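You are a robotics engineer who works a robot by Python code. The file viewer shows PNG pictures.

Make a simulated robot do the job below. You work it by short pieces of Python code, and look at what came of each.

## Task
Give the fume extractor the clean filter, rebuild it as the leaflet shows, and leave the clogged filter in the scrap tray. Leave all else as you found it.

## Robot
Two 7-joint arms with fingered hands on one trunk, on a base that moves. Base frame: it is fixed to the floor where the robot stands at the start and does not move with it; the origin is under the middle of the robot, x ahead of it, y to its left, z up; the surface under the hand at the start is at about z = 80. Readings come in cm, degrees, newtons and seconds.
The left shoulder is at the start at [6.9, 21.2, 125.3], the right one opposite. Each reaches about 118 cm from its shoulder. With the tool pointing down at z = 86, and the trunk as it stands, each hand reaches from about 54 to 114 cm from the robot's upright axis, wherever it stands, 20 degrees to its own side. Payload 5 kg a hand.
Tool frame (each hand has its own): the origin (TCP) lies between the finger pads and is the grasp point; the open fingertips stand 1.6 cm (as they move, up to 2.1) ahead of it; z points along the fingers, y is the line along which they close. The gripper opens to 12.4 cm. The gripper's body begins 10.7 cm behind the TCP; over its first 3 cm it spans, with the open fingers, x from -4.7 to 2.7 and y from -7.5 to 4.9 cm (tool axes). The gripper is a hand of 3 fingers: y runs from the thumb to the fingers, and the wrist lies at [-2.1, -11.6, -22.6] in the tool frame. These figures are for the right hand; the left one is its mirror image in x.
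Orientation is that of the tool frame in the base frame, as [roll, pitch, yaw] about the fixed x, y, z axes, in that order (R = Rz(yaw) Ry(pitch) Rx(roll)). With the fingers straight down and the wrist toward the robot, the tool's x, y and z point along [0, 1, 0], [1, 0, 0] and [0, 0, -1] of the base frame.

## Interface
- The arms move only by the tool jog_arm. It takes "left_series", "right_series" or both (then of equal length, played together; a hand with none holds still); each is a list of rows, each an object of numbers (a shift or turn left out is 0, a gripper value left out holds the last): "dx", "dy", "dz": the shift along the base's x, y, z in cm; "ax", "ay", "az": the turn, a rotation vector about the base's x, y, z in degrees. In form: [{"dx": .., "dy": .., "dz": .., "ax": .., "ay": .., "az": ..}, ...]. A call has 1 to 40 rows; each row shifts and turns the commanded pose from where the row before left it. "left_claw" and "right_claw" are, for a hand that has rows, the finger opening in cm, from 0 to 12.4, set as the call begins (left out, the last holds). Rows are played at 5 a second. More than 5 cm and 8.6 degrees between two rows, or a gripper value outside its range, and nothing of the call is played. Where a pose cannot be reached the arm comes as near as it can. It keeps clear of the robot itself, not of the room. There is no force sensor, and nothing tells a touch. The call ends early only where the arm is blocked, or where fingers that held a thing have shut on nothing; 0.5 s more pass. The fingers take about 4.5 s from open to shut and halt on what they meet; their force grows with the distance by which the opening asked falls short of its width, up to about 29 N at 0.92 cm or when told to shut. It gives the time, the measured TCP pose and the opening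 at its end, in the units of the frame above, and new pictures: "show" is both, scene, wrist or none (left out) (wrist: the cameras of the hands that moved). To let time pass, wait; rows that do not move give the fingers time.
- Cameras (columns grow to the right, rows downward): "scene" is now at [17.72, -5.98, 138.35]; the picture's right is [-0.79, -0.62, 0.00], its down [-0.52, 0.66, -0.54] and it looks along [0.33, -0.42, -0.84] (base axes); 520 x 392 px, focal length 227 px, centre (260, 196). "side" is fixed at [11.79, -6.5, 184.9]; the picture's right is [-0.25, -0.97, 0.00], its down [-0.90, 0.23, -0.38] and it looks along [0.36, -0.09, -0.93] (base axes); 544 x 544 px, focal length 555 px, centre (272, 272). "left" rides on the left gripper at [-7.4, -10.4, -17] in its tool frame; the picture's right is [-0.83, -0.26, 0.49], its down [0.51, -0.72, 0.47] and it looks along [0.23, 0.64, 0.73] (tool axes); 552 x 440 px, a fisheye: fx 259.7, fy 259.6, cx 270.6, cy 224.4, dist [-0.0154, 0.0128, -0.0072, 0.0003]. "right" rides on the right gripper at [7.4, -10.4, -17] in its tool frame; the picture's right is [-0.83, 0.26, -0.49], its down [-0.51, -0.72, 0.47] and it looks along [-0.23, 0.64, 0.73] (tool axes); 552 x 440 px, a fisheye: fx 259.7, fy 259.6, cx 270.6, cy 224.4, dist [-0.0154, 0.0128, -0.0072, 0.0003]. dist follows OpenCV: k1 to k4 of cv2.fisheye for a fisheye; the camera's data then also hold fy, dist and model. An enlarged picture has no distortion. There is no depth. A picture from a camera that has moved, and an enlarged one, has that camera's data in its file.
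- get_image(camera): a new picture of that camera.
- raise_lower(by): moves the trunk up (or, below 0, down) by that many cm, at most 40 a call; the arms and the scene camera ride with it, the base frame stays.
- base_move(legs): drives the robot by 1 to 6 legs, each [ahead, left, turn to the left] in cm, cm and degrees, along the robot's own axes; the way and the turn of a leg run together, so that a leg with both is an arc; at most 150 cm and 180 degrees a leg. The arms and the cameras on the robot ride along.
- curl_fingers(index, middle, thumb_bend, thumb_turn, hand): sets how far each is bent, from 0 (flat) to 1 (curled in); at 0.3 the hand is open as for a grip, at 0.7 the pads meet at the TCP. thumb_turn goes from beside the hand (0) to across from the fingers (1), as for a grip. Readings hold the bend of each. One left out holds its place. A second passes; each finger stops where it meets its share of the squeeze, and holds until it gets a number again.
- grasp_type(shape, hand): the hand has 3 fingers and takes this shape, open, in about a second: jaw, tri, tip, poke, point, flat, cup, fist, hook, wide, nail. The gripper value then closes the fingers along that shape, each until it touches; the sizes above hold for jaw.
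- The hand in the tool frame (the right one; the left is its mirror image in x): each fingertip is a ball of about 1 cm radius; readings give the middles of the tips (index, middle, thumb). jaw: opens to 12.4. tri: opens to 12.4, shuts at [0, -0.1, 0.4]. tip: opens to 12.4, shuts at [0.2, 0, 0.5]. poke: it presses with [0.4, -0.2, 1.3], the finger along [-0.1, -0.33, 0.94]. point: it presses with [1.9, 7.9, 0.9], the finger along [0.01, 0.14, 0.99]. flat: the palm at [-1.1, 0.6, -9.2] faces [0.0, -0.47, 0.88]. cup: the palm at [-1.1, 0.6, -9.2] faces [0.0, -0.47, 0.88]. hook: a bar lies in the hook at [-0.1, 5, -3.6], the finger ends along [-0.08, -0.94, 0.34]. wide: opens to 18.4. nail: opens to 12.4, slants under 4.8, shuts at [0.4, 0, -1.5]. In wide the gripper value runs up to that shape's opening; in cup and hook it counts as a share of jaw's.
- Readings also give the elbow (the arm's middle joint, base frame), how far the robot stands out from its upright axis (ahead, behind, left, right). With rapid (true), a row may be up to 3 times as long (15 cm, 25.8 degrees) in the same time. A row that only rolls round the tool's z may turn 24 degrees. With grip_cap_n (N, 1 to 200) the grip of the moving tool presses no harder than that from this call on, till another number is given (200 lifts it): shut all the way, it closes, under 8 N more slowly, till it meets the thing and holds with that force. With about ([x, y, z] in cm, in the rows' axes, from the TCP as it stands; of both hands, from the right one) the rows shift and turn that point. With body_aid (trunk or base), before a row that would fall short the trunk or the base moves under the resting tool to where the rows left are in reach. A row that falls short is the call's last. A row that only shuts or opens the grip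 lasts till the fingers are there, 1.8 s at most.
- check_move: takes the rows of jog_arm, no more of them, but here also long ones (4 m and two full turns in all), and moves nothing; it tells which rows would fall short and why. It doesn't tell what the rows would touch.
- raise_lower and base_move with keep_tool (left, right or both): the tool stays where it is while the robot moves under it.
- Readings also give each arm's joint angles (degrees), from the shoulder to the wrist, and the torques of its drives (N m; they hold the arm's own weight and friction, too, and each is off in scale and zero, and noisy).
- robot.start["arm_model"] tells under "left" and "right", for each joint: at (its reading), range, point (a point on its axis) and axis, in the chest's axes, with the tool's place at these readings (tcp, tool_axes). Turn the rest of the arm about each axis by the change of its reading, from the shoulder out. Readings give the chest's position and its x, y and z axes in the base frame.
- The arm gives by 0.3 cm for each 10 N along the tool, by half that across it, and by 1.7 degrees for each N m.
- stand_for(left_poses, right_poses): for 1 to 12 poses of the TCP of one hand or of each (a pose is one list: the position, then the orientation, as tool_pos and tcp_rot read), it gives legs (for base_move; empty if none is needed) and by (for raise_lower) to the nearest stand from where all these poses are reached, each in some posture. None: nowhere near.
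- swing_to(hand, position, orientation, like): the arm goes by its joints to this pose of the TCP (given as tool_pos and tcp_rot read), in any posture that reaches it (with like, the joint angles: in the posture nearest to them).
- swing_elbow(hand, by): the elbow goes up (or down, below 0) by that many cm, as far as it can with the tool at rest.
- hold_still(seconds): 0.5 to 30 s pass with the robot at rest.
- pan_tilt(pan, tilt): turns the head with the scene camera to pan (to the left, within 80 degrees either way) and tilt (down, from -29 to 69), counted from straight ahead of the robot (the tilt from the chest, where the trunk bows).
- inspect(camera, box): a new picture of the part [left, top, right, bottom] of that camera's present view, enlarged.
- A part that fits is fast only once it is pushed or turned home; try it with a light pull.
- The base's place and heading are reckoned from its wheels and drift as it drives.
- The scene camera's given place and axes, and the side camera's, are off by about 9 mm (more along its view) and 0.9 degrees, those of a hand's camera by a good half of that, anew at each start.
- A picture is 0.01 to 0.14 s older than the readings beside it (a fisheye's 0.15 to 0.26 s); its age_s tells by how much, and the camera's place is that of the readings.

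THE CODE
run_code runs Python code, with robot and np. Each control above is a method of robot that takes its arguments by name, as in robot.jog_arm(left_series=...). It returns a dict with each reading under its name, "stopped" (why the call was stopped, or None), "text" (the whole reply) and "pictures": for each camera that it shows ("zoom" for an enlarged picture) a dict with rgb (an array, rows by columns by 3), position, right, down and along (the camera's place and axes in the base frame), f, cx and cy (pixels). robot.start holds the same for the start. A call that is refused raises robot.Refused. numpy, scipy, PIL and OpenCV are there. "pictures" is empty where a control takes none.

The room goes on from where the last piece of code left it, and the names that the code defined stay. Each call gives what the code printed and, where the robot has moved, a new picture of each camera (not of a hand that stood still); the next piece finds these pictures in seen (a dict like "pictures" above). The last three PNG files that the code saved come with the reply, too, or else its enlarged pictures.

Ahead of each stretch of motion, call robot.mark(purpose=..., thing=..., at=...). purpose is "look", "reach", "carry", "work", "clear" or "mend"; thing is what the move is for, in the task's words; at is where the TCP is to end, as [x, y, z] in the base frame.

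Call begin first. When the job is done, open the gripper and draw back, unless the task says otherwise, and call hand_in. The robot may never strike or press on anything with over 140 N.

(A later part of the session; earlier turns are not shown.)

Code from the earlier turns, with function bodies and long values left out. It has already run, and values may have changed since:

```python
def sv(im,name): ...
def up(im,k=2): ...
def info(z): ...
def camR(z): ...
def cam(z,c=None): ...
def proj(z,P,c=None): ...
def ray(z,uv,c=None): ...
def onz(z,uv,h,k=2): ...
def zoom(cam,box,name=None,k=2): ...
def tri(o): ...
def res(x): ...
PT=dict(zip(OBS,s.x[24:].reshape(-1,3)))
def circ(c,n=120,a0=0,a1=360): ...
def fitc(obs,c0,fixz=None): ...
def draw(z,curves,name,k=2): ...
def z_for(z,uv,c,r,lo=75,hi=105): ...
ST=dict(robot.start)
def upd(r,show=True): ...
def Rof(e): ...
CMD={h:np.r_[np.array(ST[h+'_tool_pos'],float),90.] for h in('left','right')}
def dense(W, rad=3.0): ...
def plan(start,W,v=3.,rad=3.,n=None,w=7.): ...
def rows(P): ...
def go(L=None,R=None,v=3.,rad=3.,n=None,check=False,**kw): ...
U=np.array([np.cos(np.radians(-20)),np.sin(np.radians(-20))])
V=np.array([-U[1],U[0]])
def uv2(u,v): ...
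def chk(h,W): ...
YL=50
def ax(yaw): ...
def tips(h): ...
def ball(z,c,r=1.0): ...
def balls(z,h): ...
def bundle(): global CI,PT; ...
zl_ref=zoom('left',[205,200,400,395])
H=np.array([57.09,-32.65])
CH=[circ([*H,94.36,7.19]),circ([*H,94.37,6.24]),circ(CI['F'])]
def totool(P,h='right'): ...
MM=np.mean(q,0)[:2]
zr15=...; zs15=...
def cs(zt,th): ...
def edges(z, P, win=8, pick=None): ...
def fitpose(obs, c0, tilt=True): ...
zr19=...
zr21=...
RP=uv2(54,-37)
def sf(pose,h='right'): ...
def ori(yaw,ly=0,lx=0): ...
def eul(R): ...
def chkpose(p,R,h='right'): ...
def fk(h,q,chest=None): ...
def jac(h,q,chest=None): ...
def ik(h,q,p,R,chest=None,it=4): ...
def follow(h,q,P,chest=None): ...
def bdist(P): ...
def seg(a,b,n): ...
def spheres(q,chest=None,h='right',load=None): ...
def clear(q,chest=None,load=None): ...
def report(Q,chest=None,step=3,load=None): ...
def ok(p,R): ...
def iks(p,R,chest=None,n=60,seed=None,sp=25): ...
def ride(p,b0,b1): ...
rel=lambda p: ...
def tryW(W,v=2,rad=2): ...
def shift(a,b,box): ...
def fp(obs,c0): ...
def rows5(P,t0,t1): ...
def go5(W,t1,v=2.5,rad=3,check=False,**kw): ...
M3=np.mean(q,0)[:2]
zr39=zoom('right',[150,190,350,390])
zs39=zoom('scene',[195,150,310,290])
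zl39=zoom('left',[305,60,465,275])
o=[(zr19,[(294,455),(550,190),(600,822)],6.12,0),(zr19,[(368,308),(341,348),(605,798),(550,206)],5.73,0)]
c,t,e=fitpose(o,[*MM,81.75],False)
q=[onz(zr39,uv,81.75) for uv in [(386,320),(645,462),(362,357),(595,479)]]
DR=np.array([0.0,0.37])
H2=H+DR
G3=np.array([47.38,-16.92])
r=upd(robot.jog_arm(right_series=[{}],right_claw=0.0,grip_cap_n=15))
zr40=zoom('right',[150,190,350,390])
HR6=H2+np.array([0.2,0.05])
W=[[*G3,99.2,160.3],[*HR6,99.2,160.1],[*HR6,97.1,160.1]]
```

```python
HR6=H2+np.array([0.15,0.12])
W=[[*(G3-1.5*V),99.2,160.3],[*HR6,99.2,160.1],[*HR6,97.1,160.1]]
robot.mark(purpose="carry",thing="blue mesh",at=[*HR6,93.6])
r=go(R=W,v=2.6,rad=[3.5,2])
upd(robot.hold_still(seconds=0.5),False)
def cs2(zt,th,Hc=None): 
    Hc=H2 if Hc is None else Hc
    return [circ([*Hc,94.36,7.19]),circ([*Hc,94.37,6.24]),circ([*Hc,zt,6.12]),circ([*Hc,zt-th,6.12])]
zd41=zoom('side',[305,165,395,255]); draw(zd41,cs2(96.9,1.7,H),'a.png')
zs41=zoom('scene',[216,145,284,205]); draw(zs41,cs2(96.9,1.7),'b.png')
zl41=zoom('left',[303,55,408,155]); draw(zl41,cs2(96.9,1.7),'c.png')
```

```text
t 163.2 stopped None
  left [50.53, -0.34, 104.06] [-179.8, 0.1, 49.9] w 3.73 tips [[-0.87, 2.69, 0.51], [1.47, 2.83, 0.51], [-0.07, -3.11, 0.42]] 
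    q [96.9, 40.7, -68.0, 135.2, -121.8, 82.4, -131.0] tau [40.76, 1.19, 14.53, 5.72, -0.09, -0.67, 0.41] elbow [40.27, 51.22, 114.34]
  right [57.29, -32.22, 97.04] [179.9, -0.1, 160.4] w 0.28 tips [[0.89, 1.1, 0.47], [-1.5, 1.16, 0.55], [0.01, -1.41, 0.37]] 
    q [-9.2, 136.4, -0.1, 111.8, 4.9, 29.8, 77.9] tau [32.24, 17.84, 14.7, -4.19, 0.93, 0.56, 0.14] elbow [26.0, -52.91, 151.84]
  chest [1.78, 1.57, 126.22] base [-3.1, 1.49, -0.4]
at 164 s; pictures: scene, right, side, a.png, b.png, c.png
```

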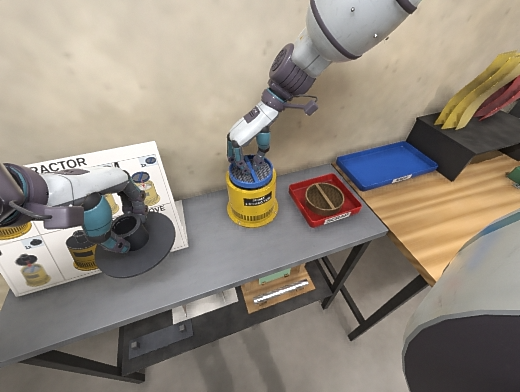

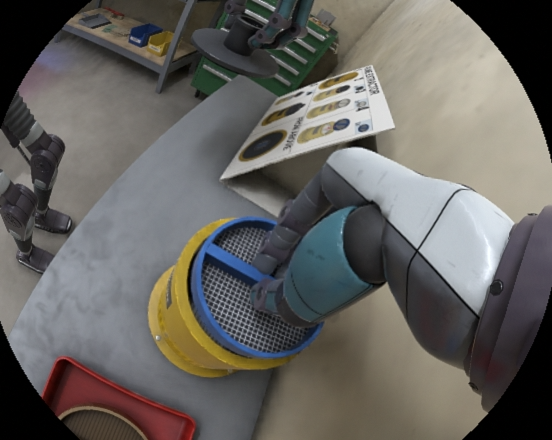

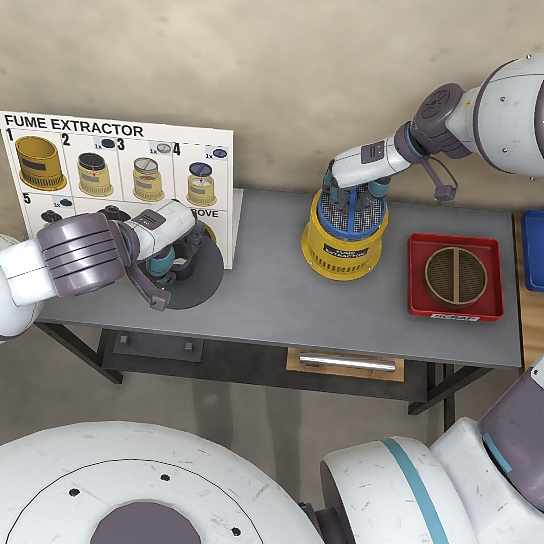

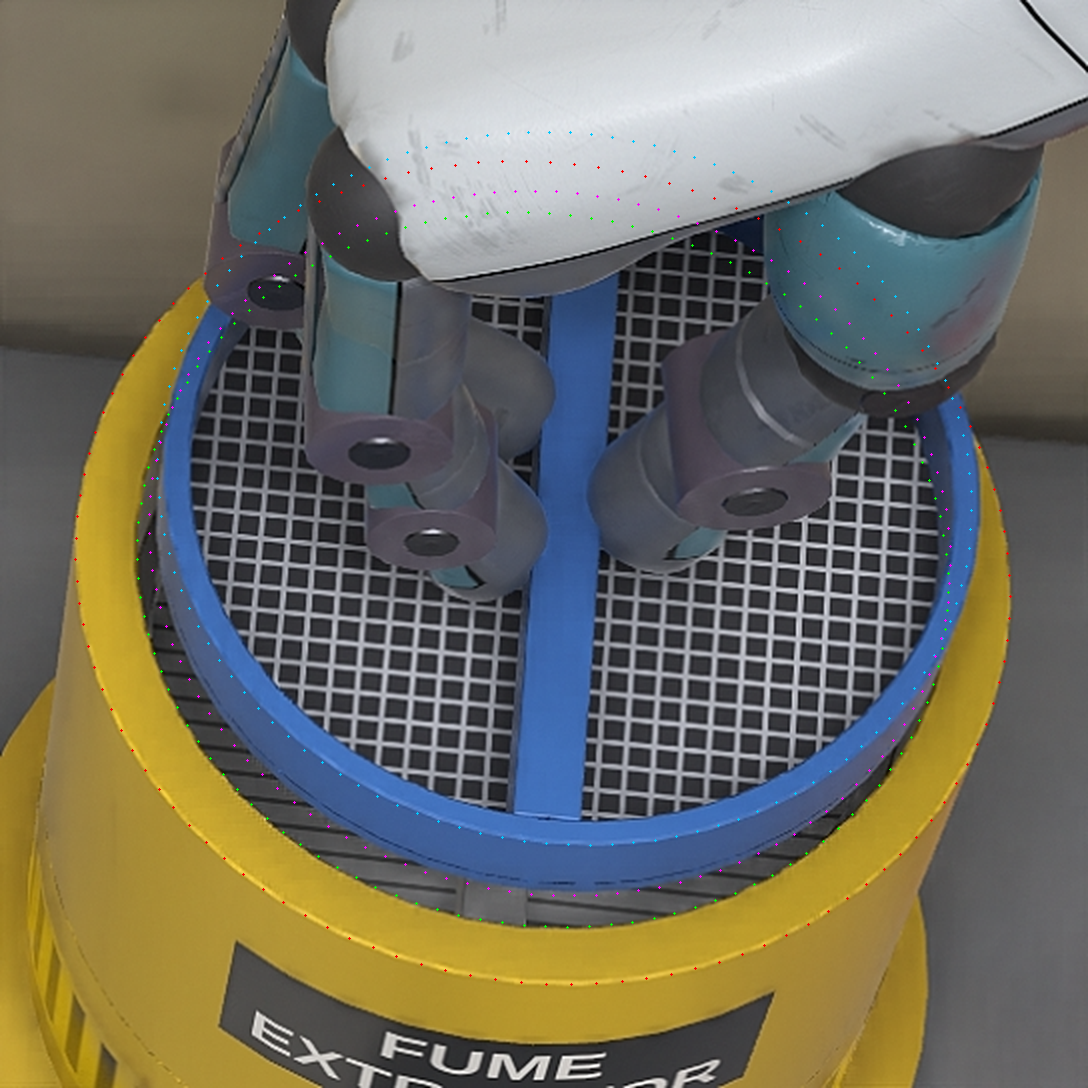

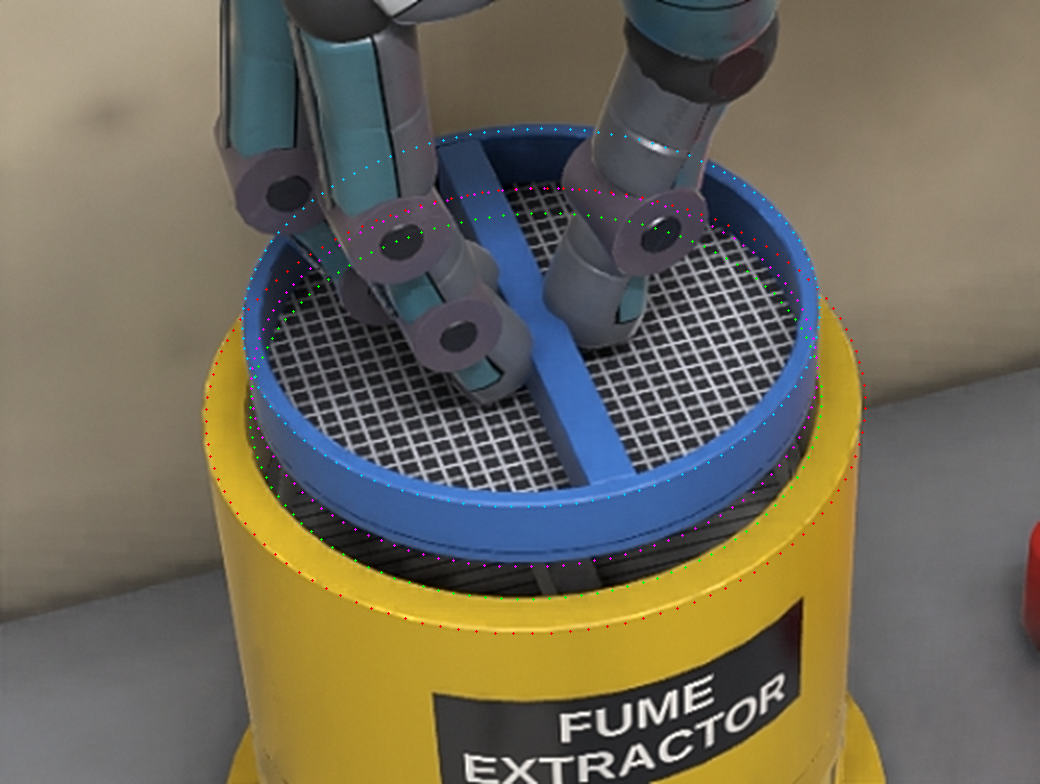

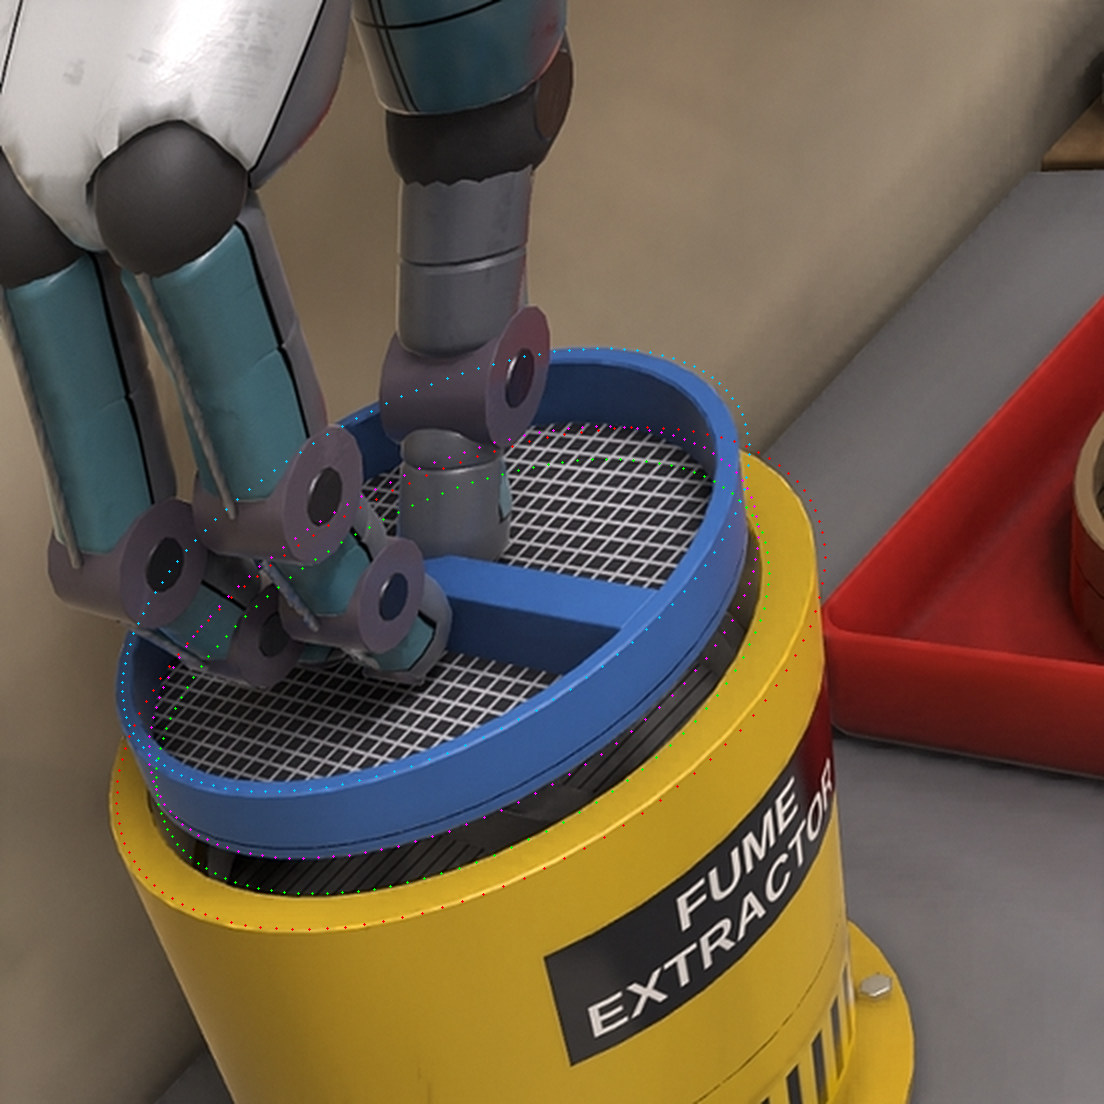

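```python
HR7=HR6+np.array([0.01,0.02])
r=go(R=[[*HR7,95.45,160.1]],v=0.8)
if ST['right_tool_pos'][2]<95.7 and ST['right_joint torques'][0]>29 and not r['stopped']:
    r=go(R=[[*HR7,93.65,160.1]],v=0.8)
    if ST['right_tool_pos'][2]<93.9 and not r['stopped']:
        robot.mark(purpose="clear",thing="blue mesh",at=[*RP,104])
        r=upd(robot.jog_arm(right_series=[{}],right_claw=2.3))
        zr42=zoom('right',[150,190,350,390],'a.png')
        if 1.8<ST['right_width']<3.2:
            r=go(R=[[*HR7,99,160.1]],v=2)
            zs42=zoom('scene',[216,145,284,205]); draw(zs42,[circ([*(H2+[.08,0]),93.46,5.73])],'b.png')
```

```text
t 164.9 stopped None
  left [50.46, -0.36, 104.04] [-179.8, 0.1, 49.9] w 3.73 tips [[-0.87, 2.69, 0.51], [1.47, 2.83, 0.51], [-0.07, -3.11, 0.42]] 
    q [96.9, 40.7, -68.0, 135.2, -121.8, 82.4, -131.0] tau [40.11, -0.46, 14.34, 4.82, -0.21, -0.72, 0.48] elbow [40.27, 51.22, 114.34]
  right [57.24, -32.15, 95.3] [179.9, 0.0, 160.4] w 0.27 tips [[0.89, 1.1, 0.47], [-1.5, 1.16, 0.55], [0.01, -1.41, 0.37]] 
    q [-11.2, 135.8, 0.7, 111.6, 4.9, 28.6, 77.1] tau [32.62, 17.46, 14.53, -3.92, 0.9, 0.69, 0.24] elbow [26.75, -52.85, 150.72]
  chest [1.74, 1.62, 126.3] base [-3.1, 1.49, -0.4]
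t 166.0 stopped None
  left [50.46, -0.35, 104.04] [-179.8, 0.1, 49.9] w 3.73 tips [[-0.87, 2.69, 0.51], [1.47, 2.83, 0.51], [-0.07, -3.11, 0.42]] 
    q [96.9, 40.7, -68.0, 135.2, -121.8, 82.4, -131.0] tau [40.67, 0.77, 14.46, 5.67, -0.21, -0.69, 0.45] elbow [40.27, 51.22, 114.34]
  right [57.09, -32.1, 93.65] [179.9, -0.1, 160.4] w 0.27 tips [[0.89, 1.1, 0.47], [-1.5, 1.16, 0.55], [0.01, -1.41, 0.37]] 
    q [-13.4, 135.1, 1.5, 111.2, 4.7, 27.5, 76.2] tau [33.09, 17.08, 14.81, -3.5, 0.89, 0.63, 0.17] elbow [27.38, -53.53, 149.18]
  chest [1.74, 1.62, 126.29] base [-3.1, 1.49, -0.4]
t 167.4 stopped None
  left [50.44, -0.35, 104.04] [-179.8, 0.1, 49.9] w 3.73 tips [[-0.87, 2.69, 0.51], [1.47, 2.83, 0.51], [-0.07, -3.11, 0.42]] 
    q [96.9, 40.7, -68.0, 135.2, -121.8, 82.4, -131.0] tau [40.56, 0.48, 14.0, 5.57, -0.1, -0.66, 0.58] elbow [40.27, 51.22, 114.34]
  right [57.09, -32.12, 93.68] [179.9, 0.0, 160.4] w 2.29 tips [[0.98, 2.08, 0.41], [-1.48, 2.14, 0.47], [-0.04, -2.33, 0.43]] 
    q [-13.3, 135.0, 1.5, 111.3, 4.7, 27.4, 76.1] tau [32.47, 17.85, 14.81, -3.53, 0.92, 0.61, 0.23] elbow [27.38, -53.53, 149.18]
  chest [1.72, 1.62, 126.3] base [-3.1, 1.49, -0.4]
t 168.7 stopped None
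  left [50.45, -0.35, 104.03] [-179.8, 0.1, 49.9] w 3.73 tips [[-0.87, 2.69, 0.51], [1.47, 2.83, 0.51], [-0.07, -3.11, 0.42]] 
    q [96.9, 40.7, -68.0, 135.2, -121.8, 82.4, -131.0] tau [41.52, -0.47, 15.28, 6.71, -0.19, -0.58, 0.56] elbow [40.27, 51.22, 114.34]
  right [57.29, -32.18, 98.86] [179.9, 0.0, 160.4] w 2.28 tips [[0.98, 2.08, 0.41], [-1.48, 2.14, 0.47], [-0.02, -2.22, 0.33]] 
    q [-6.9, 137.4, -1.0, 112.2, 5.4, 31.0, 78.7] tau [31.61, 18.21, 14.4, -4.32, 0.9, 0.62, 0.19] elbow [25.26, -52.1, 152.93]
  chest [1.72, 1.62, 126.29] base [-3.1, 1.49, -0.4]
at 169 s; pictures: scene, right, side, a.png, b.png
```

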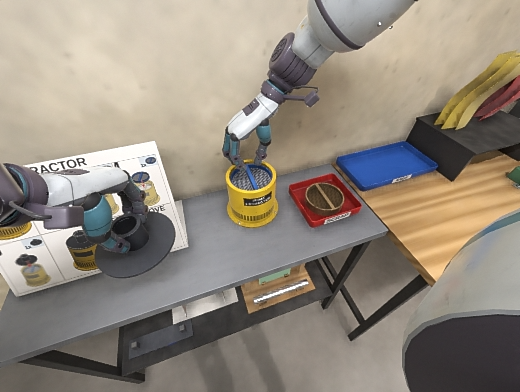

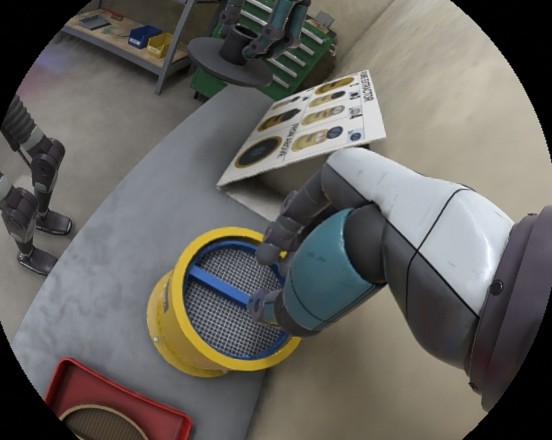

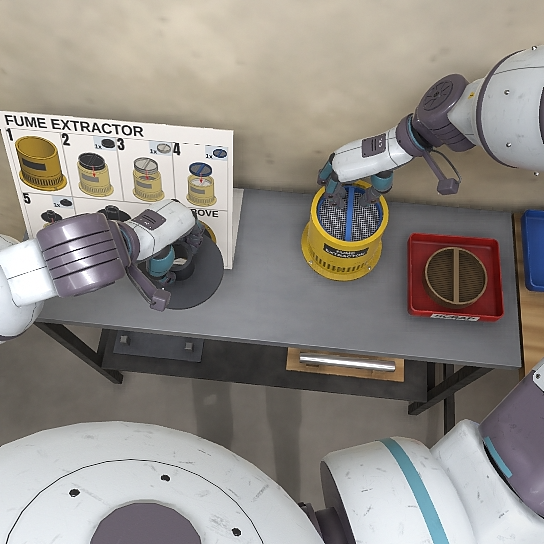

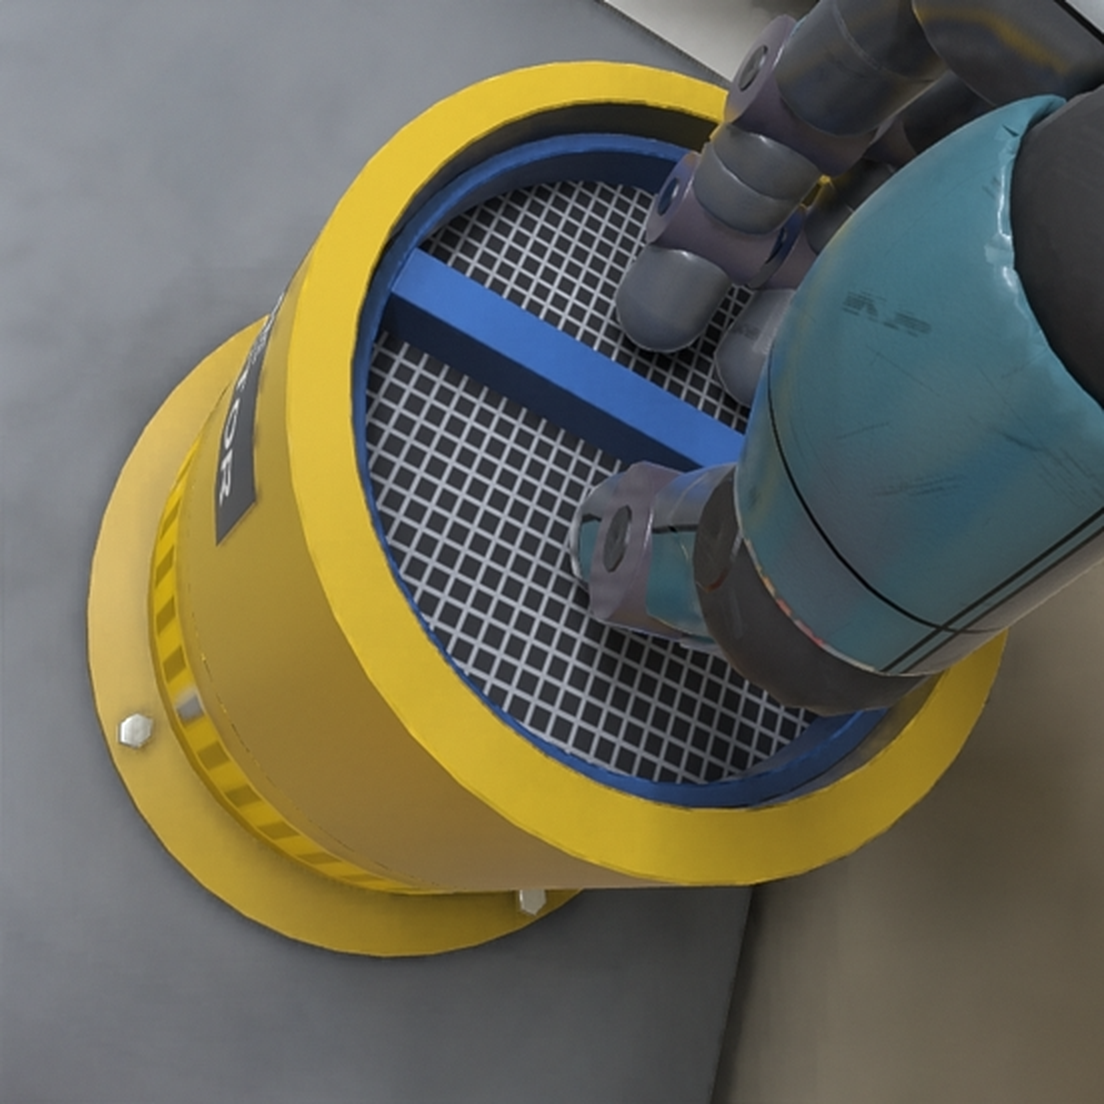

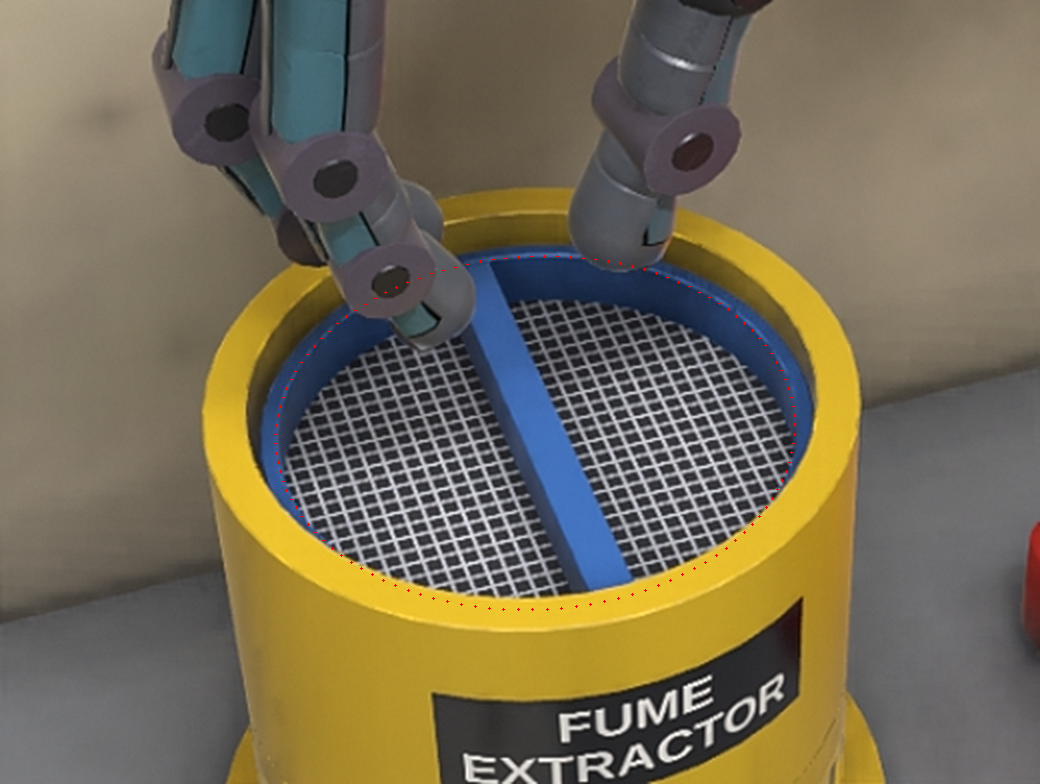

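```python
HL2=np.array([57.0,-32.4])
WL=[[*(HL2+[-0.5,2]),103.8,YL],[*HL2,102.5,YL],[*HL2,100.2,YL]]
WR=[[*(HR7+[-2,-3]),103,157],[*uv2(54,-39),105,130]]
Pl=plan(CMD['left'],WL,2.6,[4,1]); n=len(Pl)-1; Pr=plan(CMD['right'],WR,3,3,n-3); Pr=np.r_[Pr,[Pr[-1]]*3]
print(n,np.linalg.norm(Pl[:,:2]-Pr[:,:2],axis=1).min())
Ql=follow('left',ST['left_joint angles'],Pl); J=fk('left',Ql[-1])[2]; print(Ql[-1].round(0),J[3],J[3][:2]@U,J[5][:2]@U)
txt=robot.check_move(left_series=rows(Pl),right_series=rows(Pr))['text']; print(txt)
if 'every row' in txt:
    robot.mark(purpose="carry",thing="lid of the fume extractor",at=[*HL2,98.3])
    r=upd(robot.jog_arm(left_series=rows(Pl),right_series=rows(Pr),right_claw=12.4)); CMD['left']=Pl[-1].copy(); CMD['right']=Pr[-1].copy()
    upd(robot.hold_still(seconds=0.5),False)
    def cl(Hc,dz): return [circ([*Hc,94.36,7.19]),circ([*Hc,95.12+dz,7.16]),circ([*Hc,99.98+dz,2.69],50)]
    dz=ST['left_tool_pos'][2]-98.31
    zs43=zoom('scene',[216,140,284,200]); draw(zs43,cl(H2,dz),'a.png')
    zr43=zoom('right',[160,135,280,265]); draw(zr43,cl(H2,dz),'b.png')
    zd43=zoom('side',[305,165,395,255]); draw(zd43,cl(H,dz),'c.png')
```

```text
19 29.775928140347897
[ 100.    1.  -78.   99. -134.   82. -126.] [ 49.94443115  19.95262834 113.29346109] 40.10821259456956 54.488123745981255
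every row is in reach
left fingertips at the last pose, as now bent (base frame): [[58.5, -34.9, 99.6], [60.0, -33.0, 99.6], [54.5, -30.4, 99.7]]
right fingertips at the last pose, as now bent (base frame): [[38.4, -53.1, 104.4], [39.9, -54.9, 104.4], [35.7, -56.6, 104.5]]
t 172.9 stopped None
  left [57.05, -32.53, 99.98] [-179.8, 0.1, 49.9] w 3.81 tips [[-0.73, 2.83, 0.43], [1.62, 2.75, 0.34], [-0.02, -3.13, 0.29]] 
    q [100.7, 1.1, -78.5, 99.2, -133.4, 81.0, -126.1] tau [50.41, -5.06, 16.6, 9.3, -0.26, -0.62, 0.39] elbow [49.98, 19.92, 113.67]
  right [37.45, -55.06, 104.81] [179.8, 0.0, 130.3] w 11.82 tips [[0.88, 7.02, 0.41], [-1.6, 7.16, 0.5], [0.02, -7.18, 0.15]] 
    q [35.1, 137.3, -52.1, 120.6, 8.0, 33.9, 76.5] tau [9.82, 29.86, 13.01, -5.08, 1.01, 0.67, 0.21] elbow [0.19, -54.04, 158.43]
  chest [1.73, 1.61, 126.26] base [-3.1, 1.48, -0.4]
at 173 s; pictures: scene, right, left, side, a.png, b.png, c.png
```

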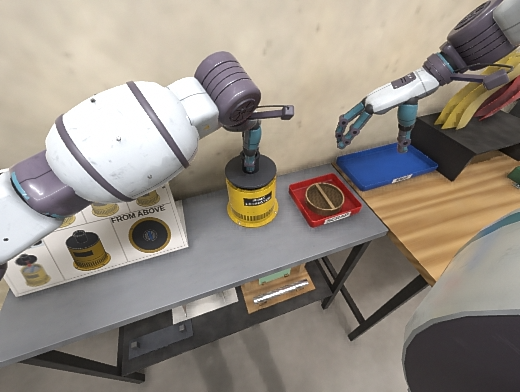

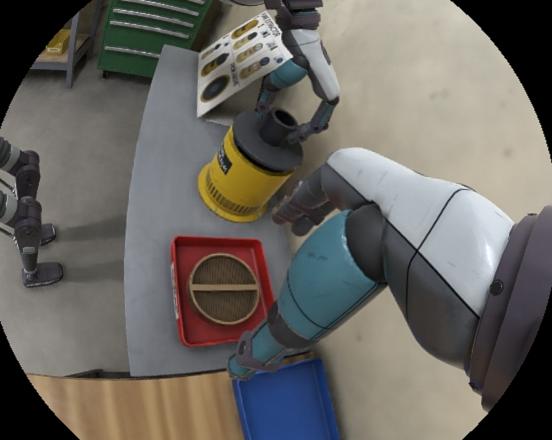

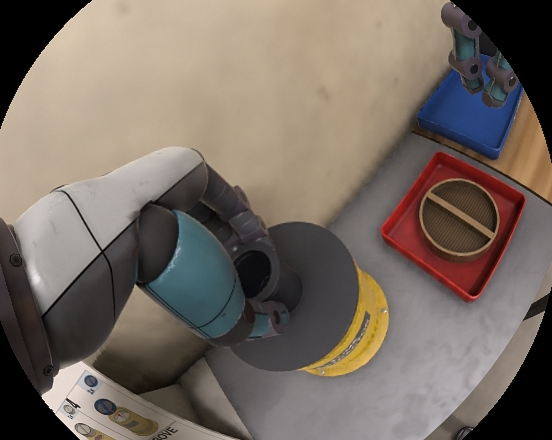

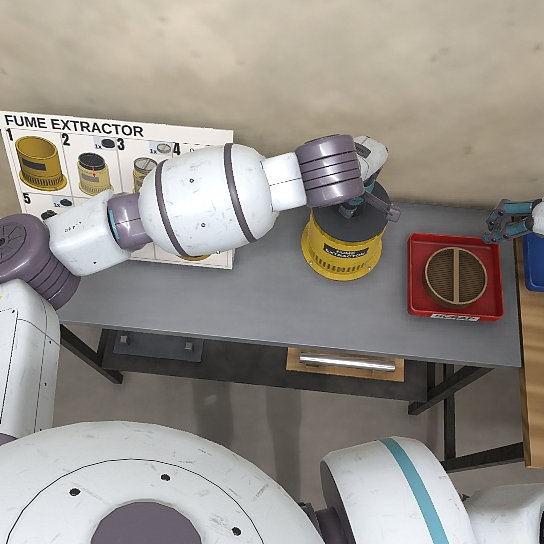

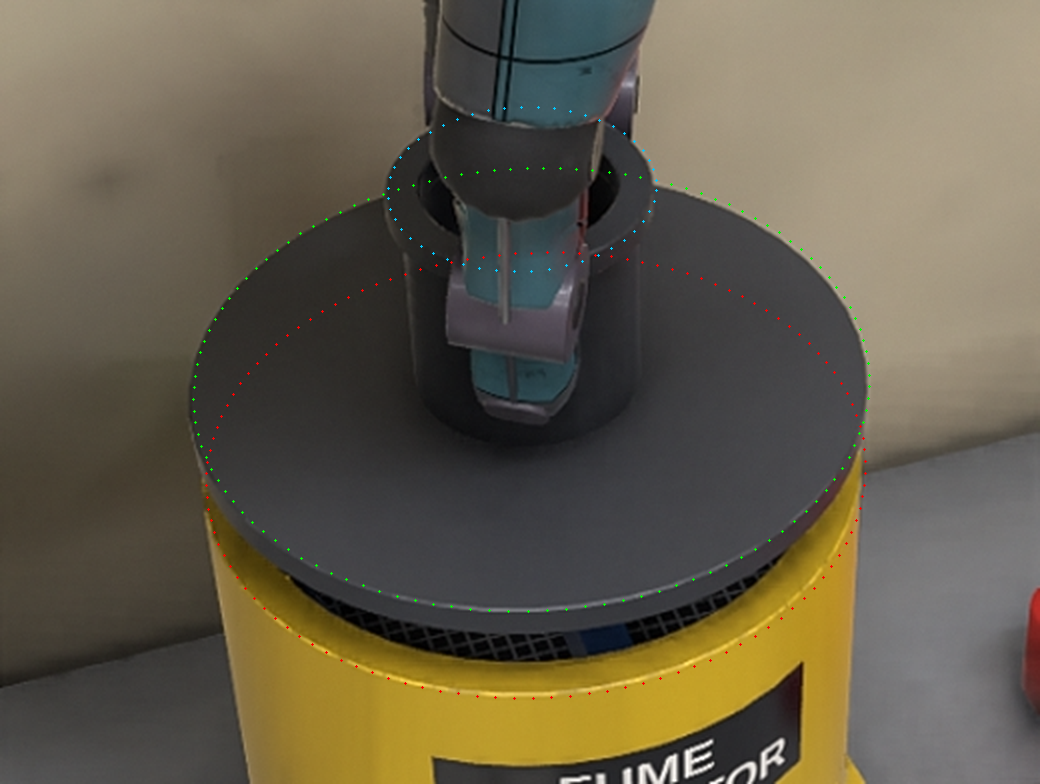

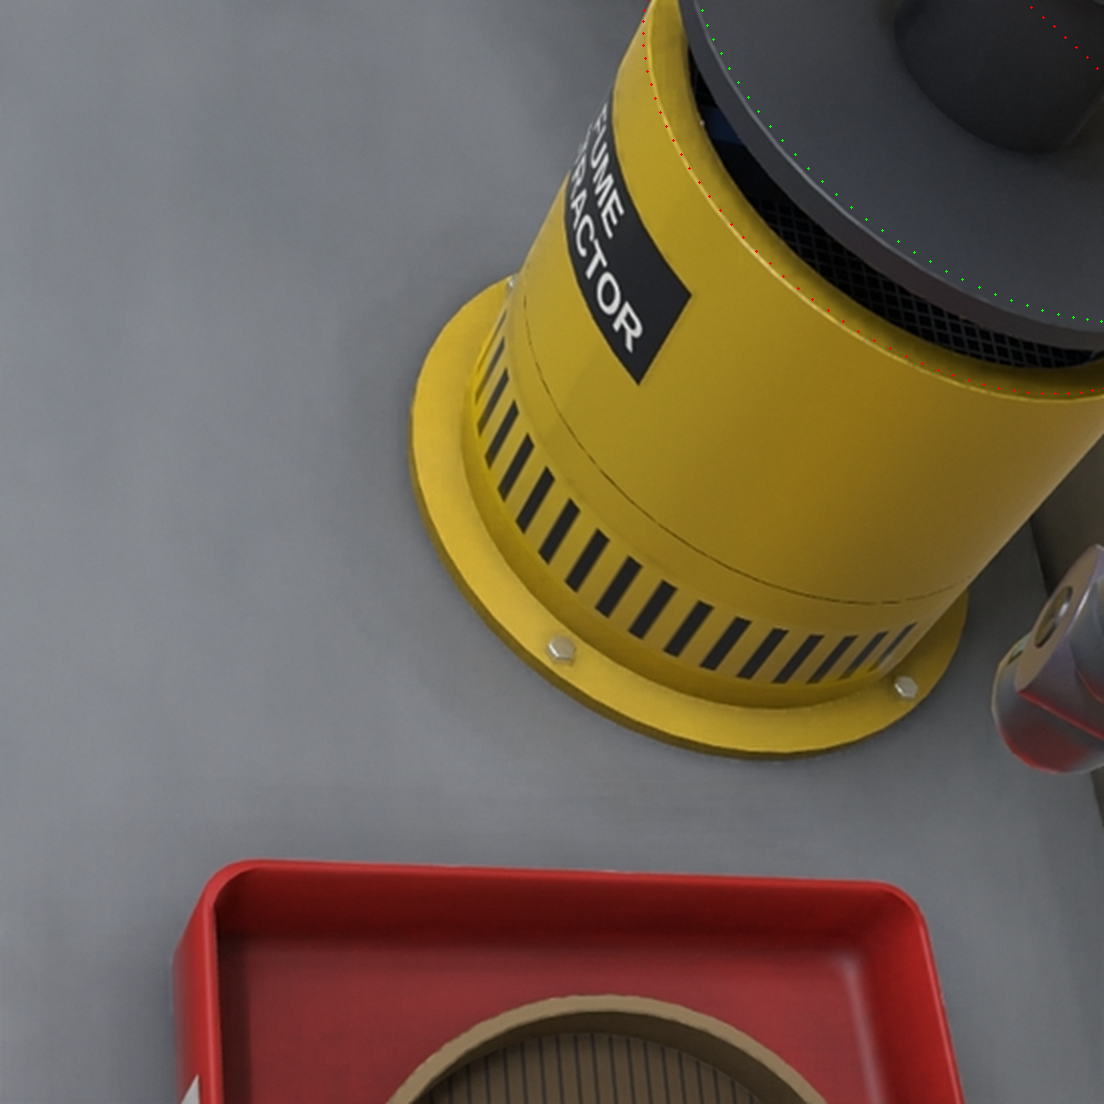

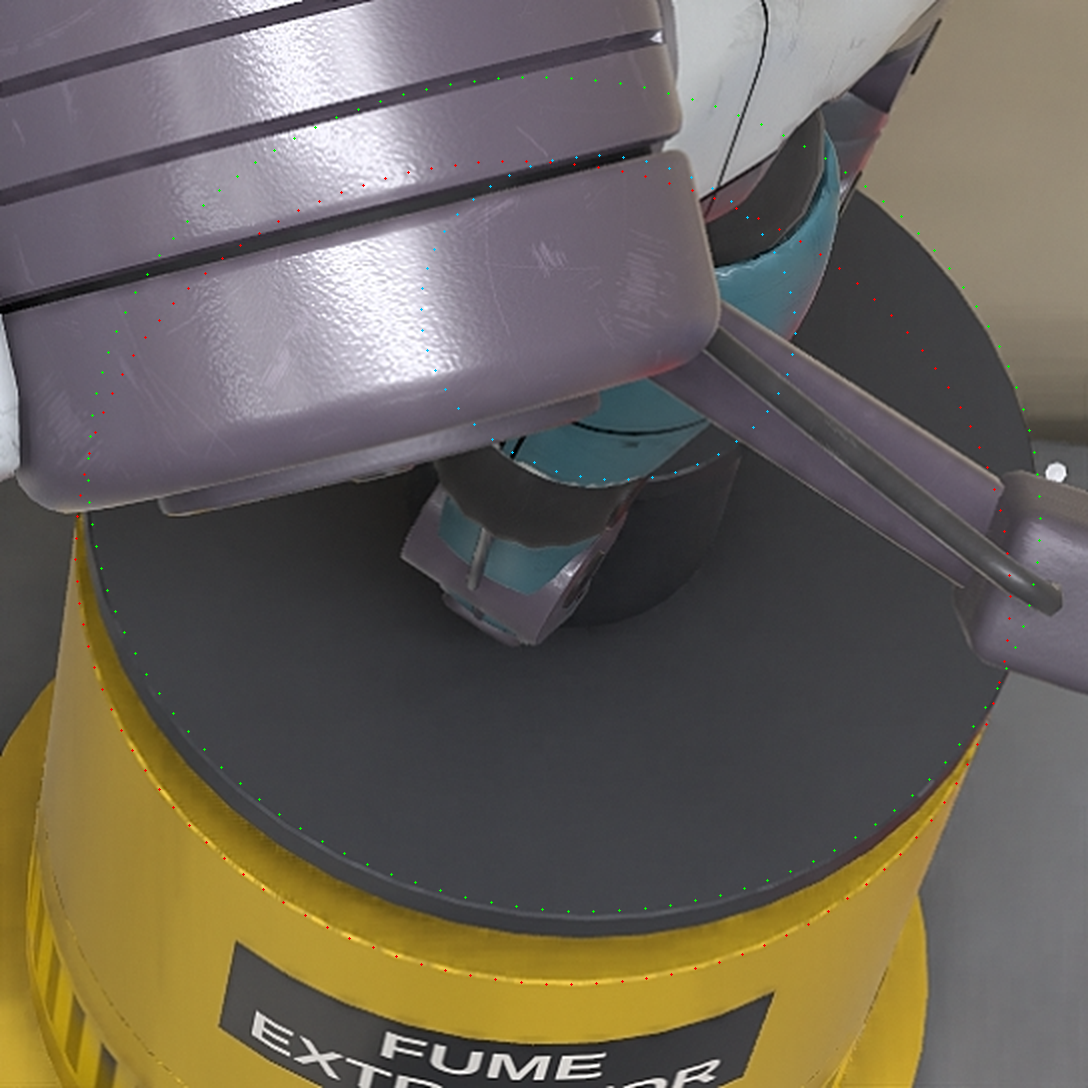

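```python
HL3=HL2+np.array([0.04,-0.04])
r=go(L=[[*HL3,98.3,YL]],v=0.6)
zs44=zoom('scene',[216,140,284,200]); draw(zs44,cl(H2,0),'a.png')
zr44=zoom('right',[215,85,325,195]); draw(zr44,cl(H2,0),'b.png')
z=zoom('left',[205,200,400,395]); sv(np.hstack([zl_ref['rgb'],z['rgb']]),'c.png')
```

```text
t 174.6 stopped None
  left [57.0, -32.45, 98.7] [-179.7, 0.2, 49.9] w 3.92 tips [[-0.73, 2.83, 0.43], [1.53, 2.9, 0.37], [0.1, -3.16, 0.26]] 
    q [100.0, 1.3, -79.4, 98.8, -134.0, 80.1, -126.0] tau [42.99, -5.55, 11.99, 8.11, 0.72, -0.03, 0.19] elbow [49.94, 20.14, 112.75]
  right [37.41, -55.02, 104.82] [179.8, 0.0, 130.3] w 11.82 tips [[0.88, 7.02, 0.41], [-1.6, 7.16, 0.5], [0.02, -7.18, 0.15]] 
    q [35.1, 137.3, -52.1, 120.6, 8.0, 33.9, 76.5] tau [9.55, 30.18, 12.81, -5.17, 0.99, 0.61, 0.17] elbow [0.19, -54.04, 158.43]
  chest [1.69, 1.64, 126.27] base [-3.1, 1.49, -0.4]
at 175 s; pictures: scene, left, side, a.png, b.png, c.png
```

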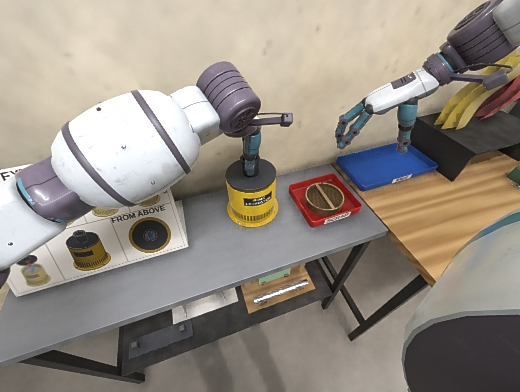

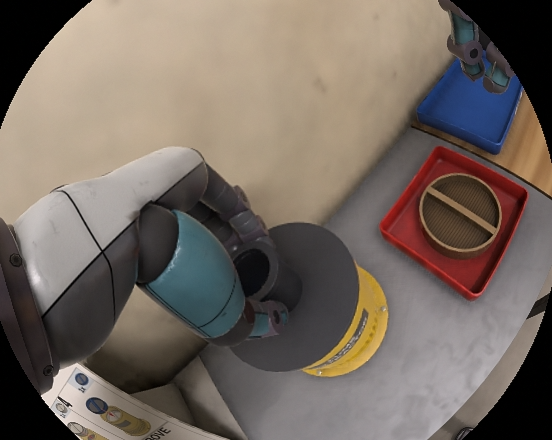

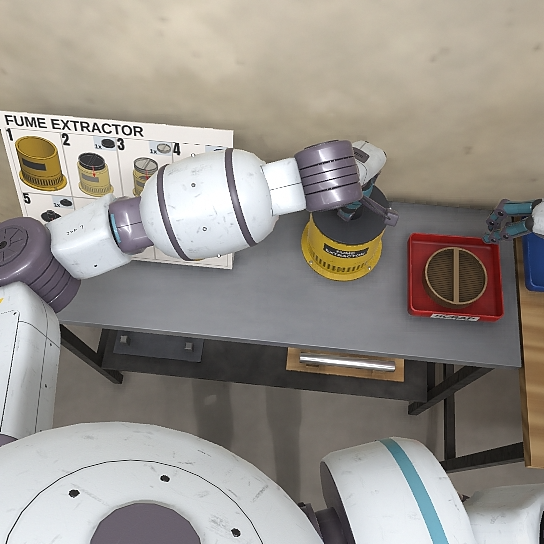

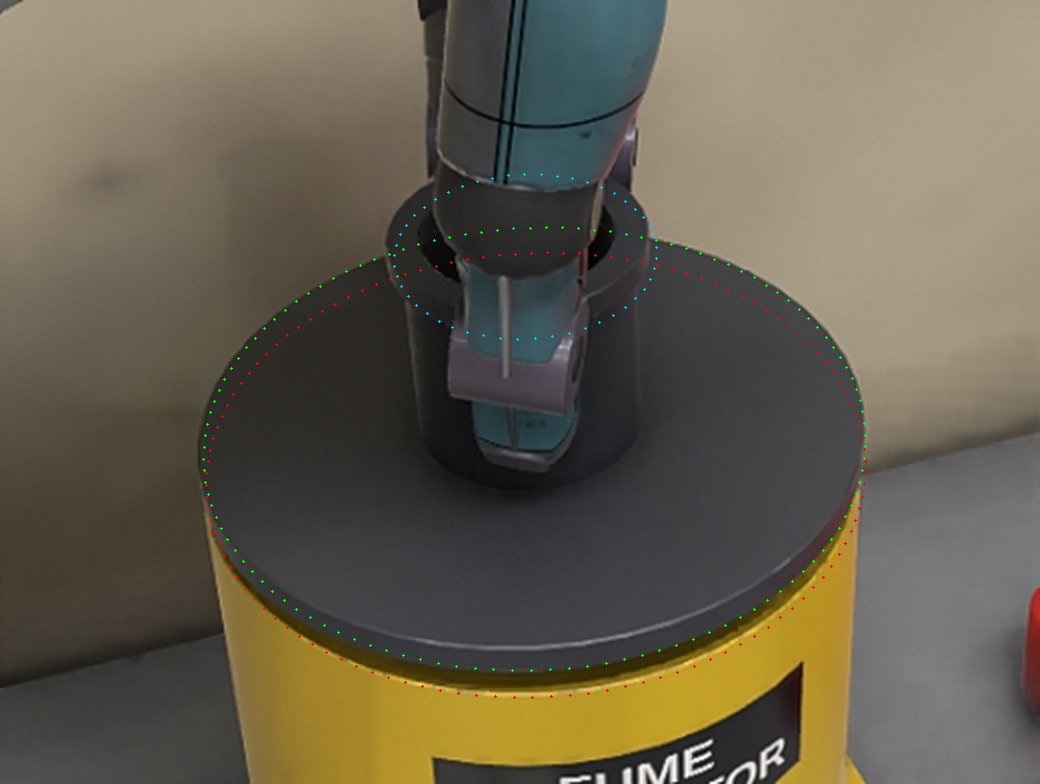

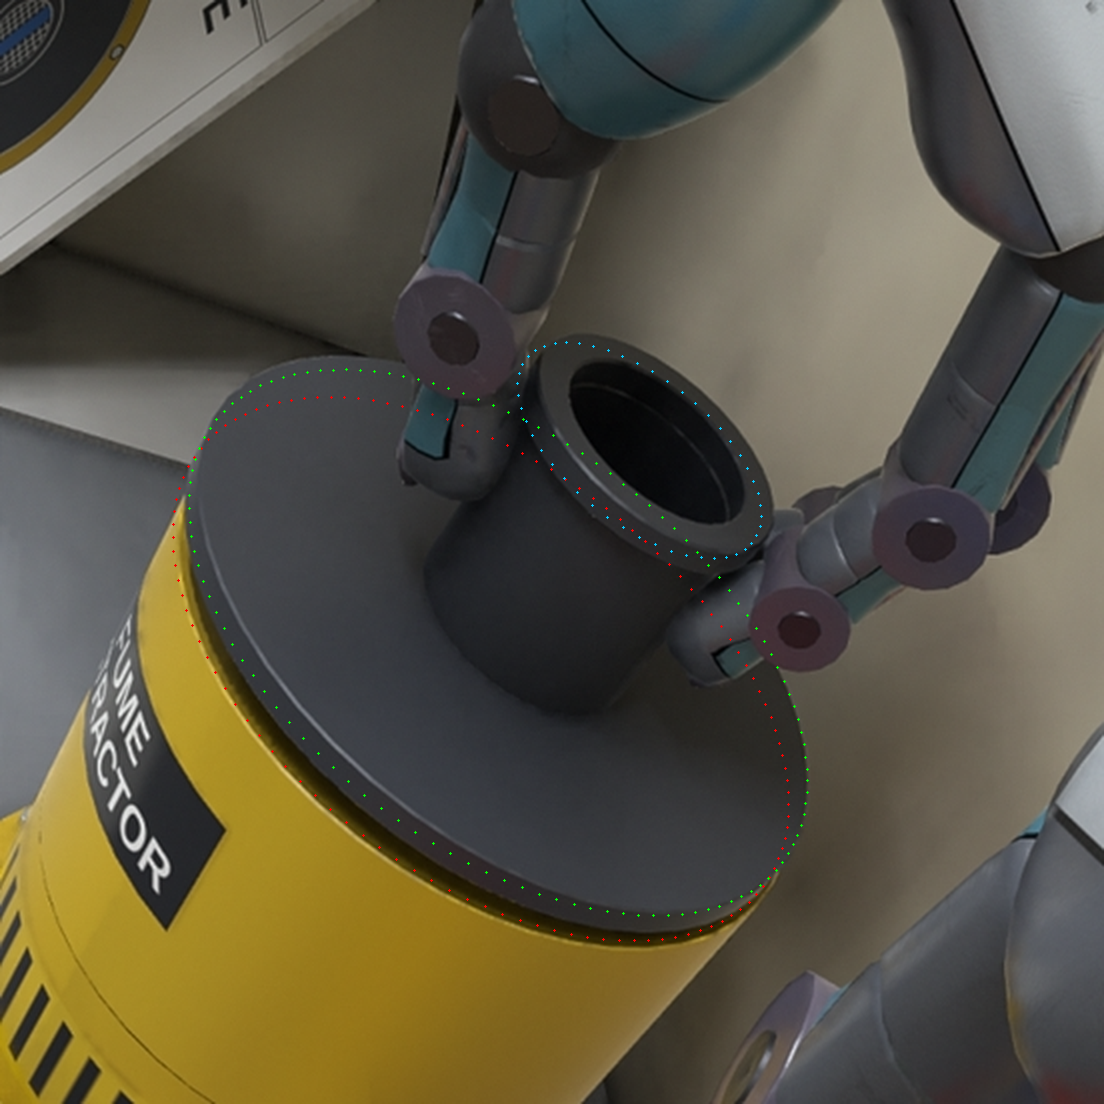

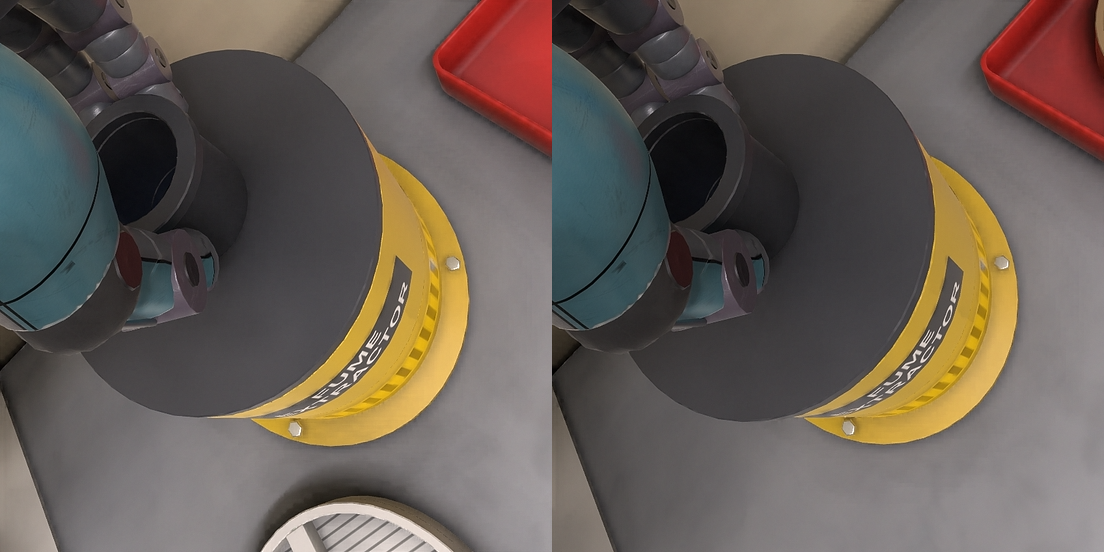

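```python
o=[(zs44,[(198,455),(520,647),(865,425),(300,292),(760,280),(330,607),(720,600)],7.17,0),(zr44,[(335,355),(197,490),(330,745),(665,914),(807,780),(500,866),(245,630)],7.17,0)]
c,n,e=fp(o,[*H2,95.4]); print('lid',c.round(2),n.round(3),e,'tilt',np.degrees(np.arccos(n[2])),'low side dir',np.degrees(np.arctan2(n[1],n[0])))
o=[(zs44,[(520,694),(300,638),(750,628),(222,552),(848,525)],7.17,0),(zr44,[(172,545),(300,783),(640,949),(450,893)],7.17,0)]
print('rim',fitpose(o,[*H2,94.36],False),H2)
zd44=zoom('side',[305,165,395,255]); draw(zd44,cl(H,0),'c.png')
```

```text
lid [ 57.17 -32.31  95.36] [ 0.031 -0.03   0.999] 0.07592342690904863 tilt 2.4773779327254295 low side dir -44.026354242042444
rim (array([ 57.28, -32.33,  94.19]), array([ 0., -0.]), np.float64(0.07)) [ 57.09 -32.28]
at 175 s; pictures: c.png
```

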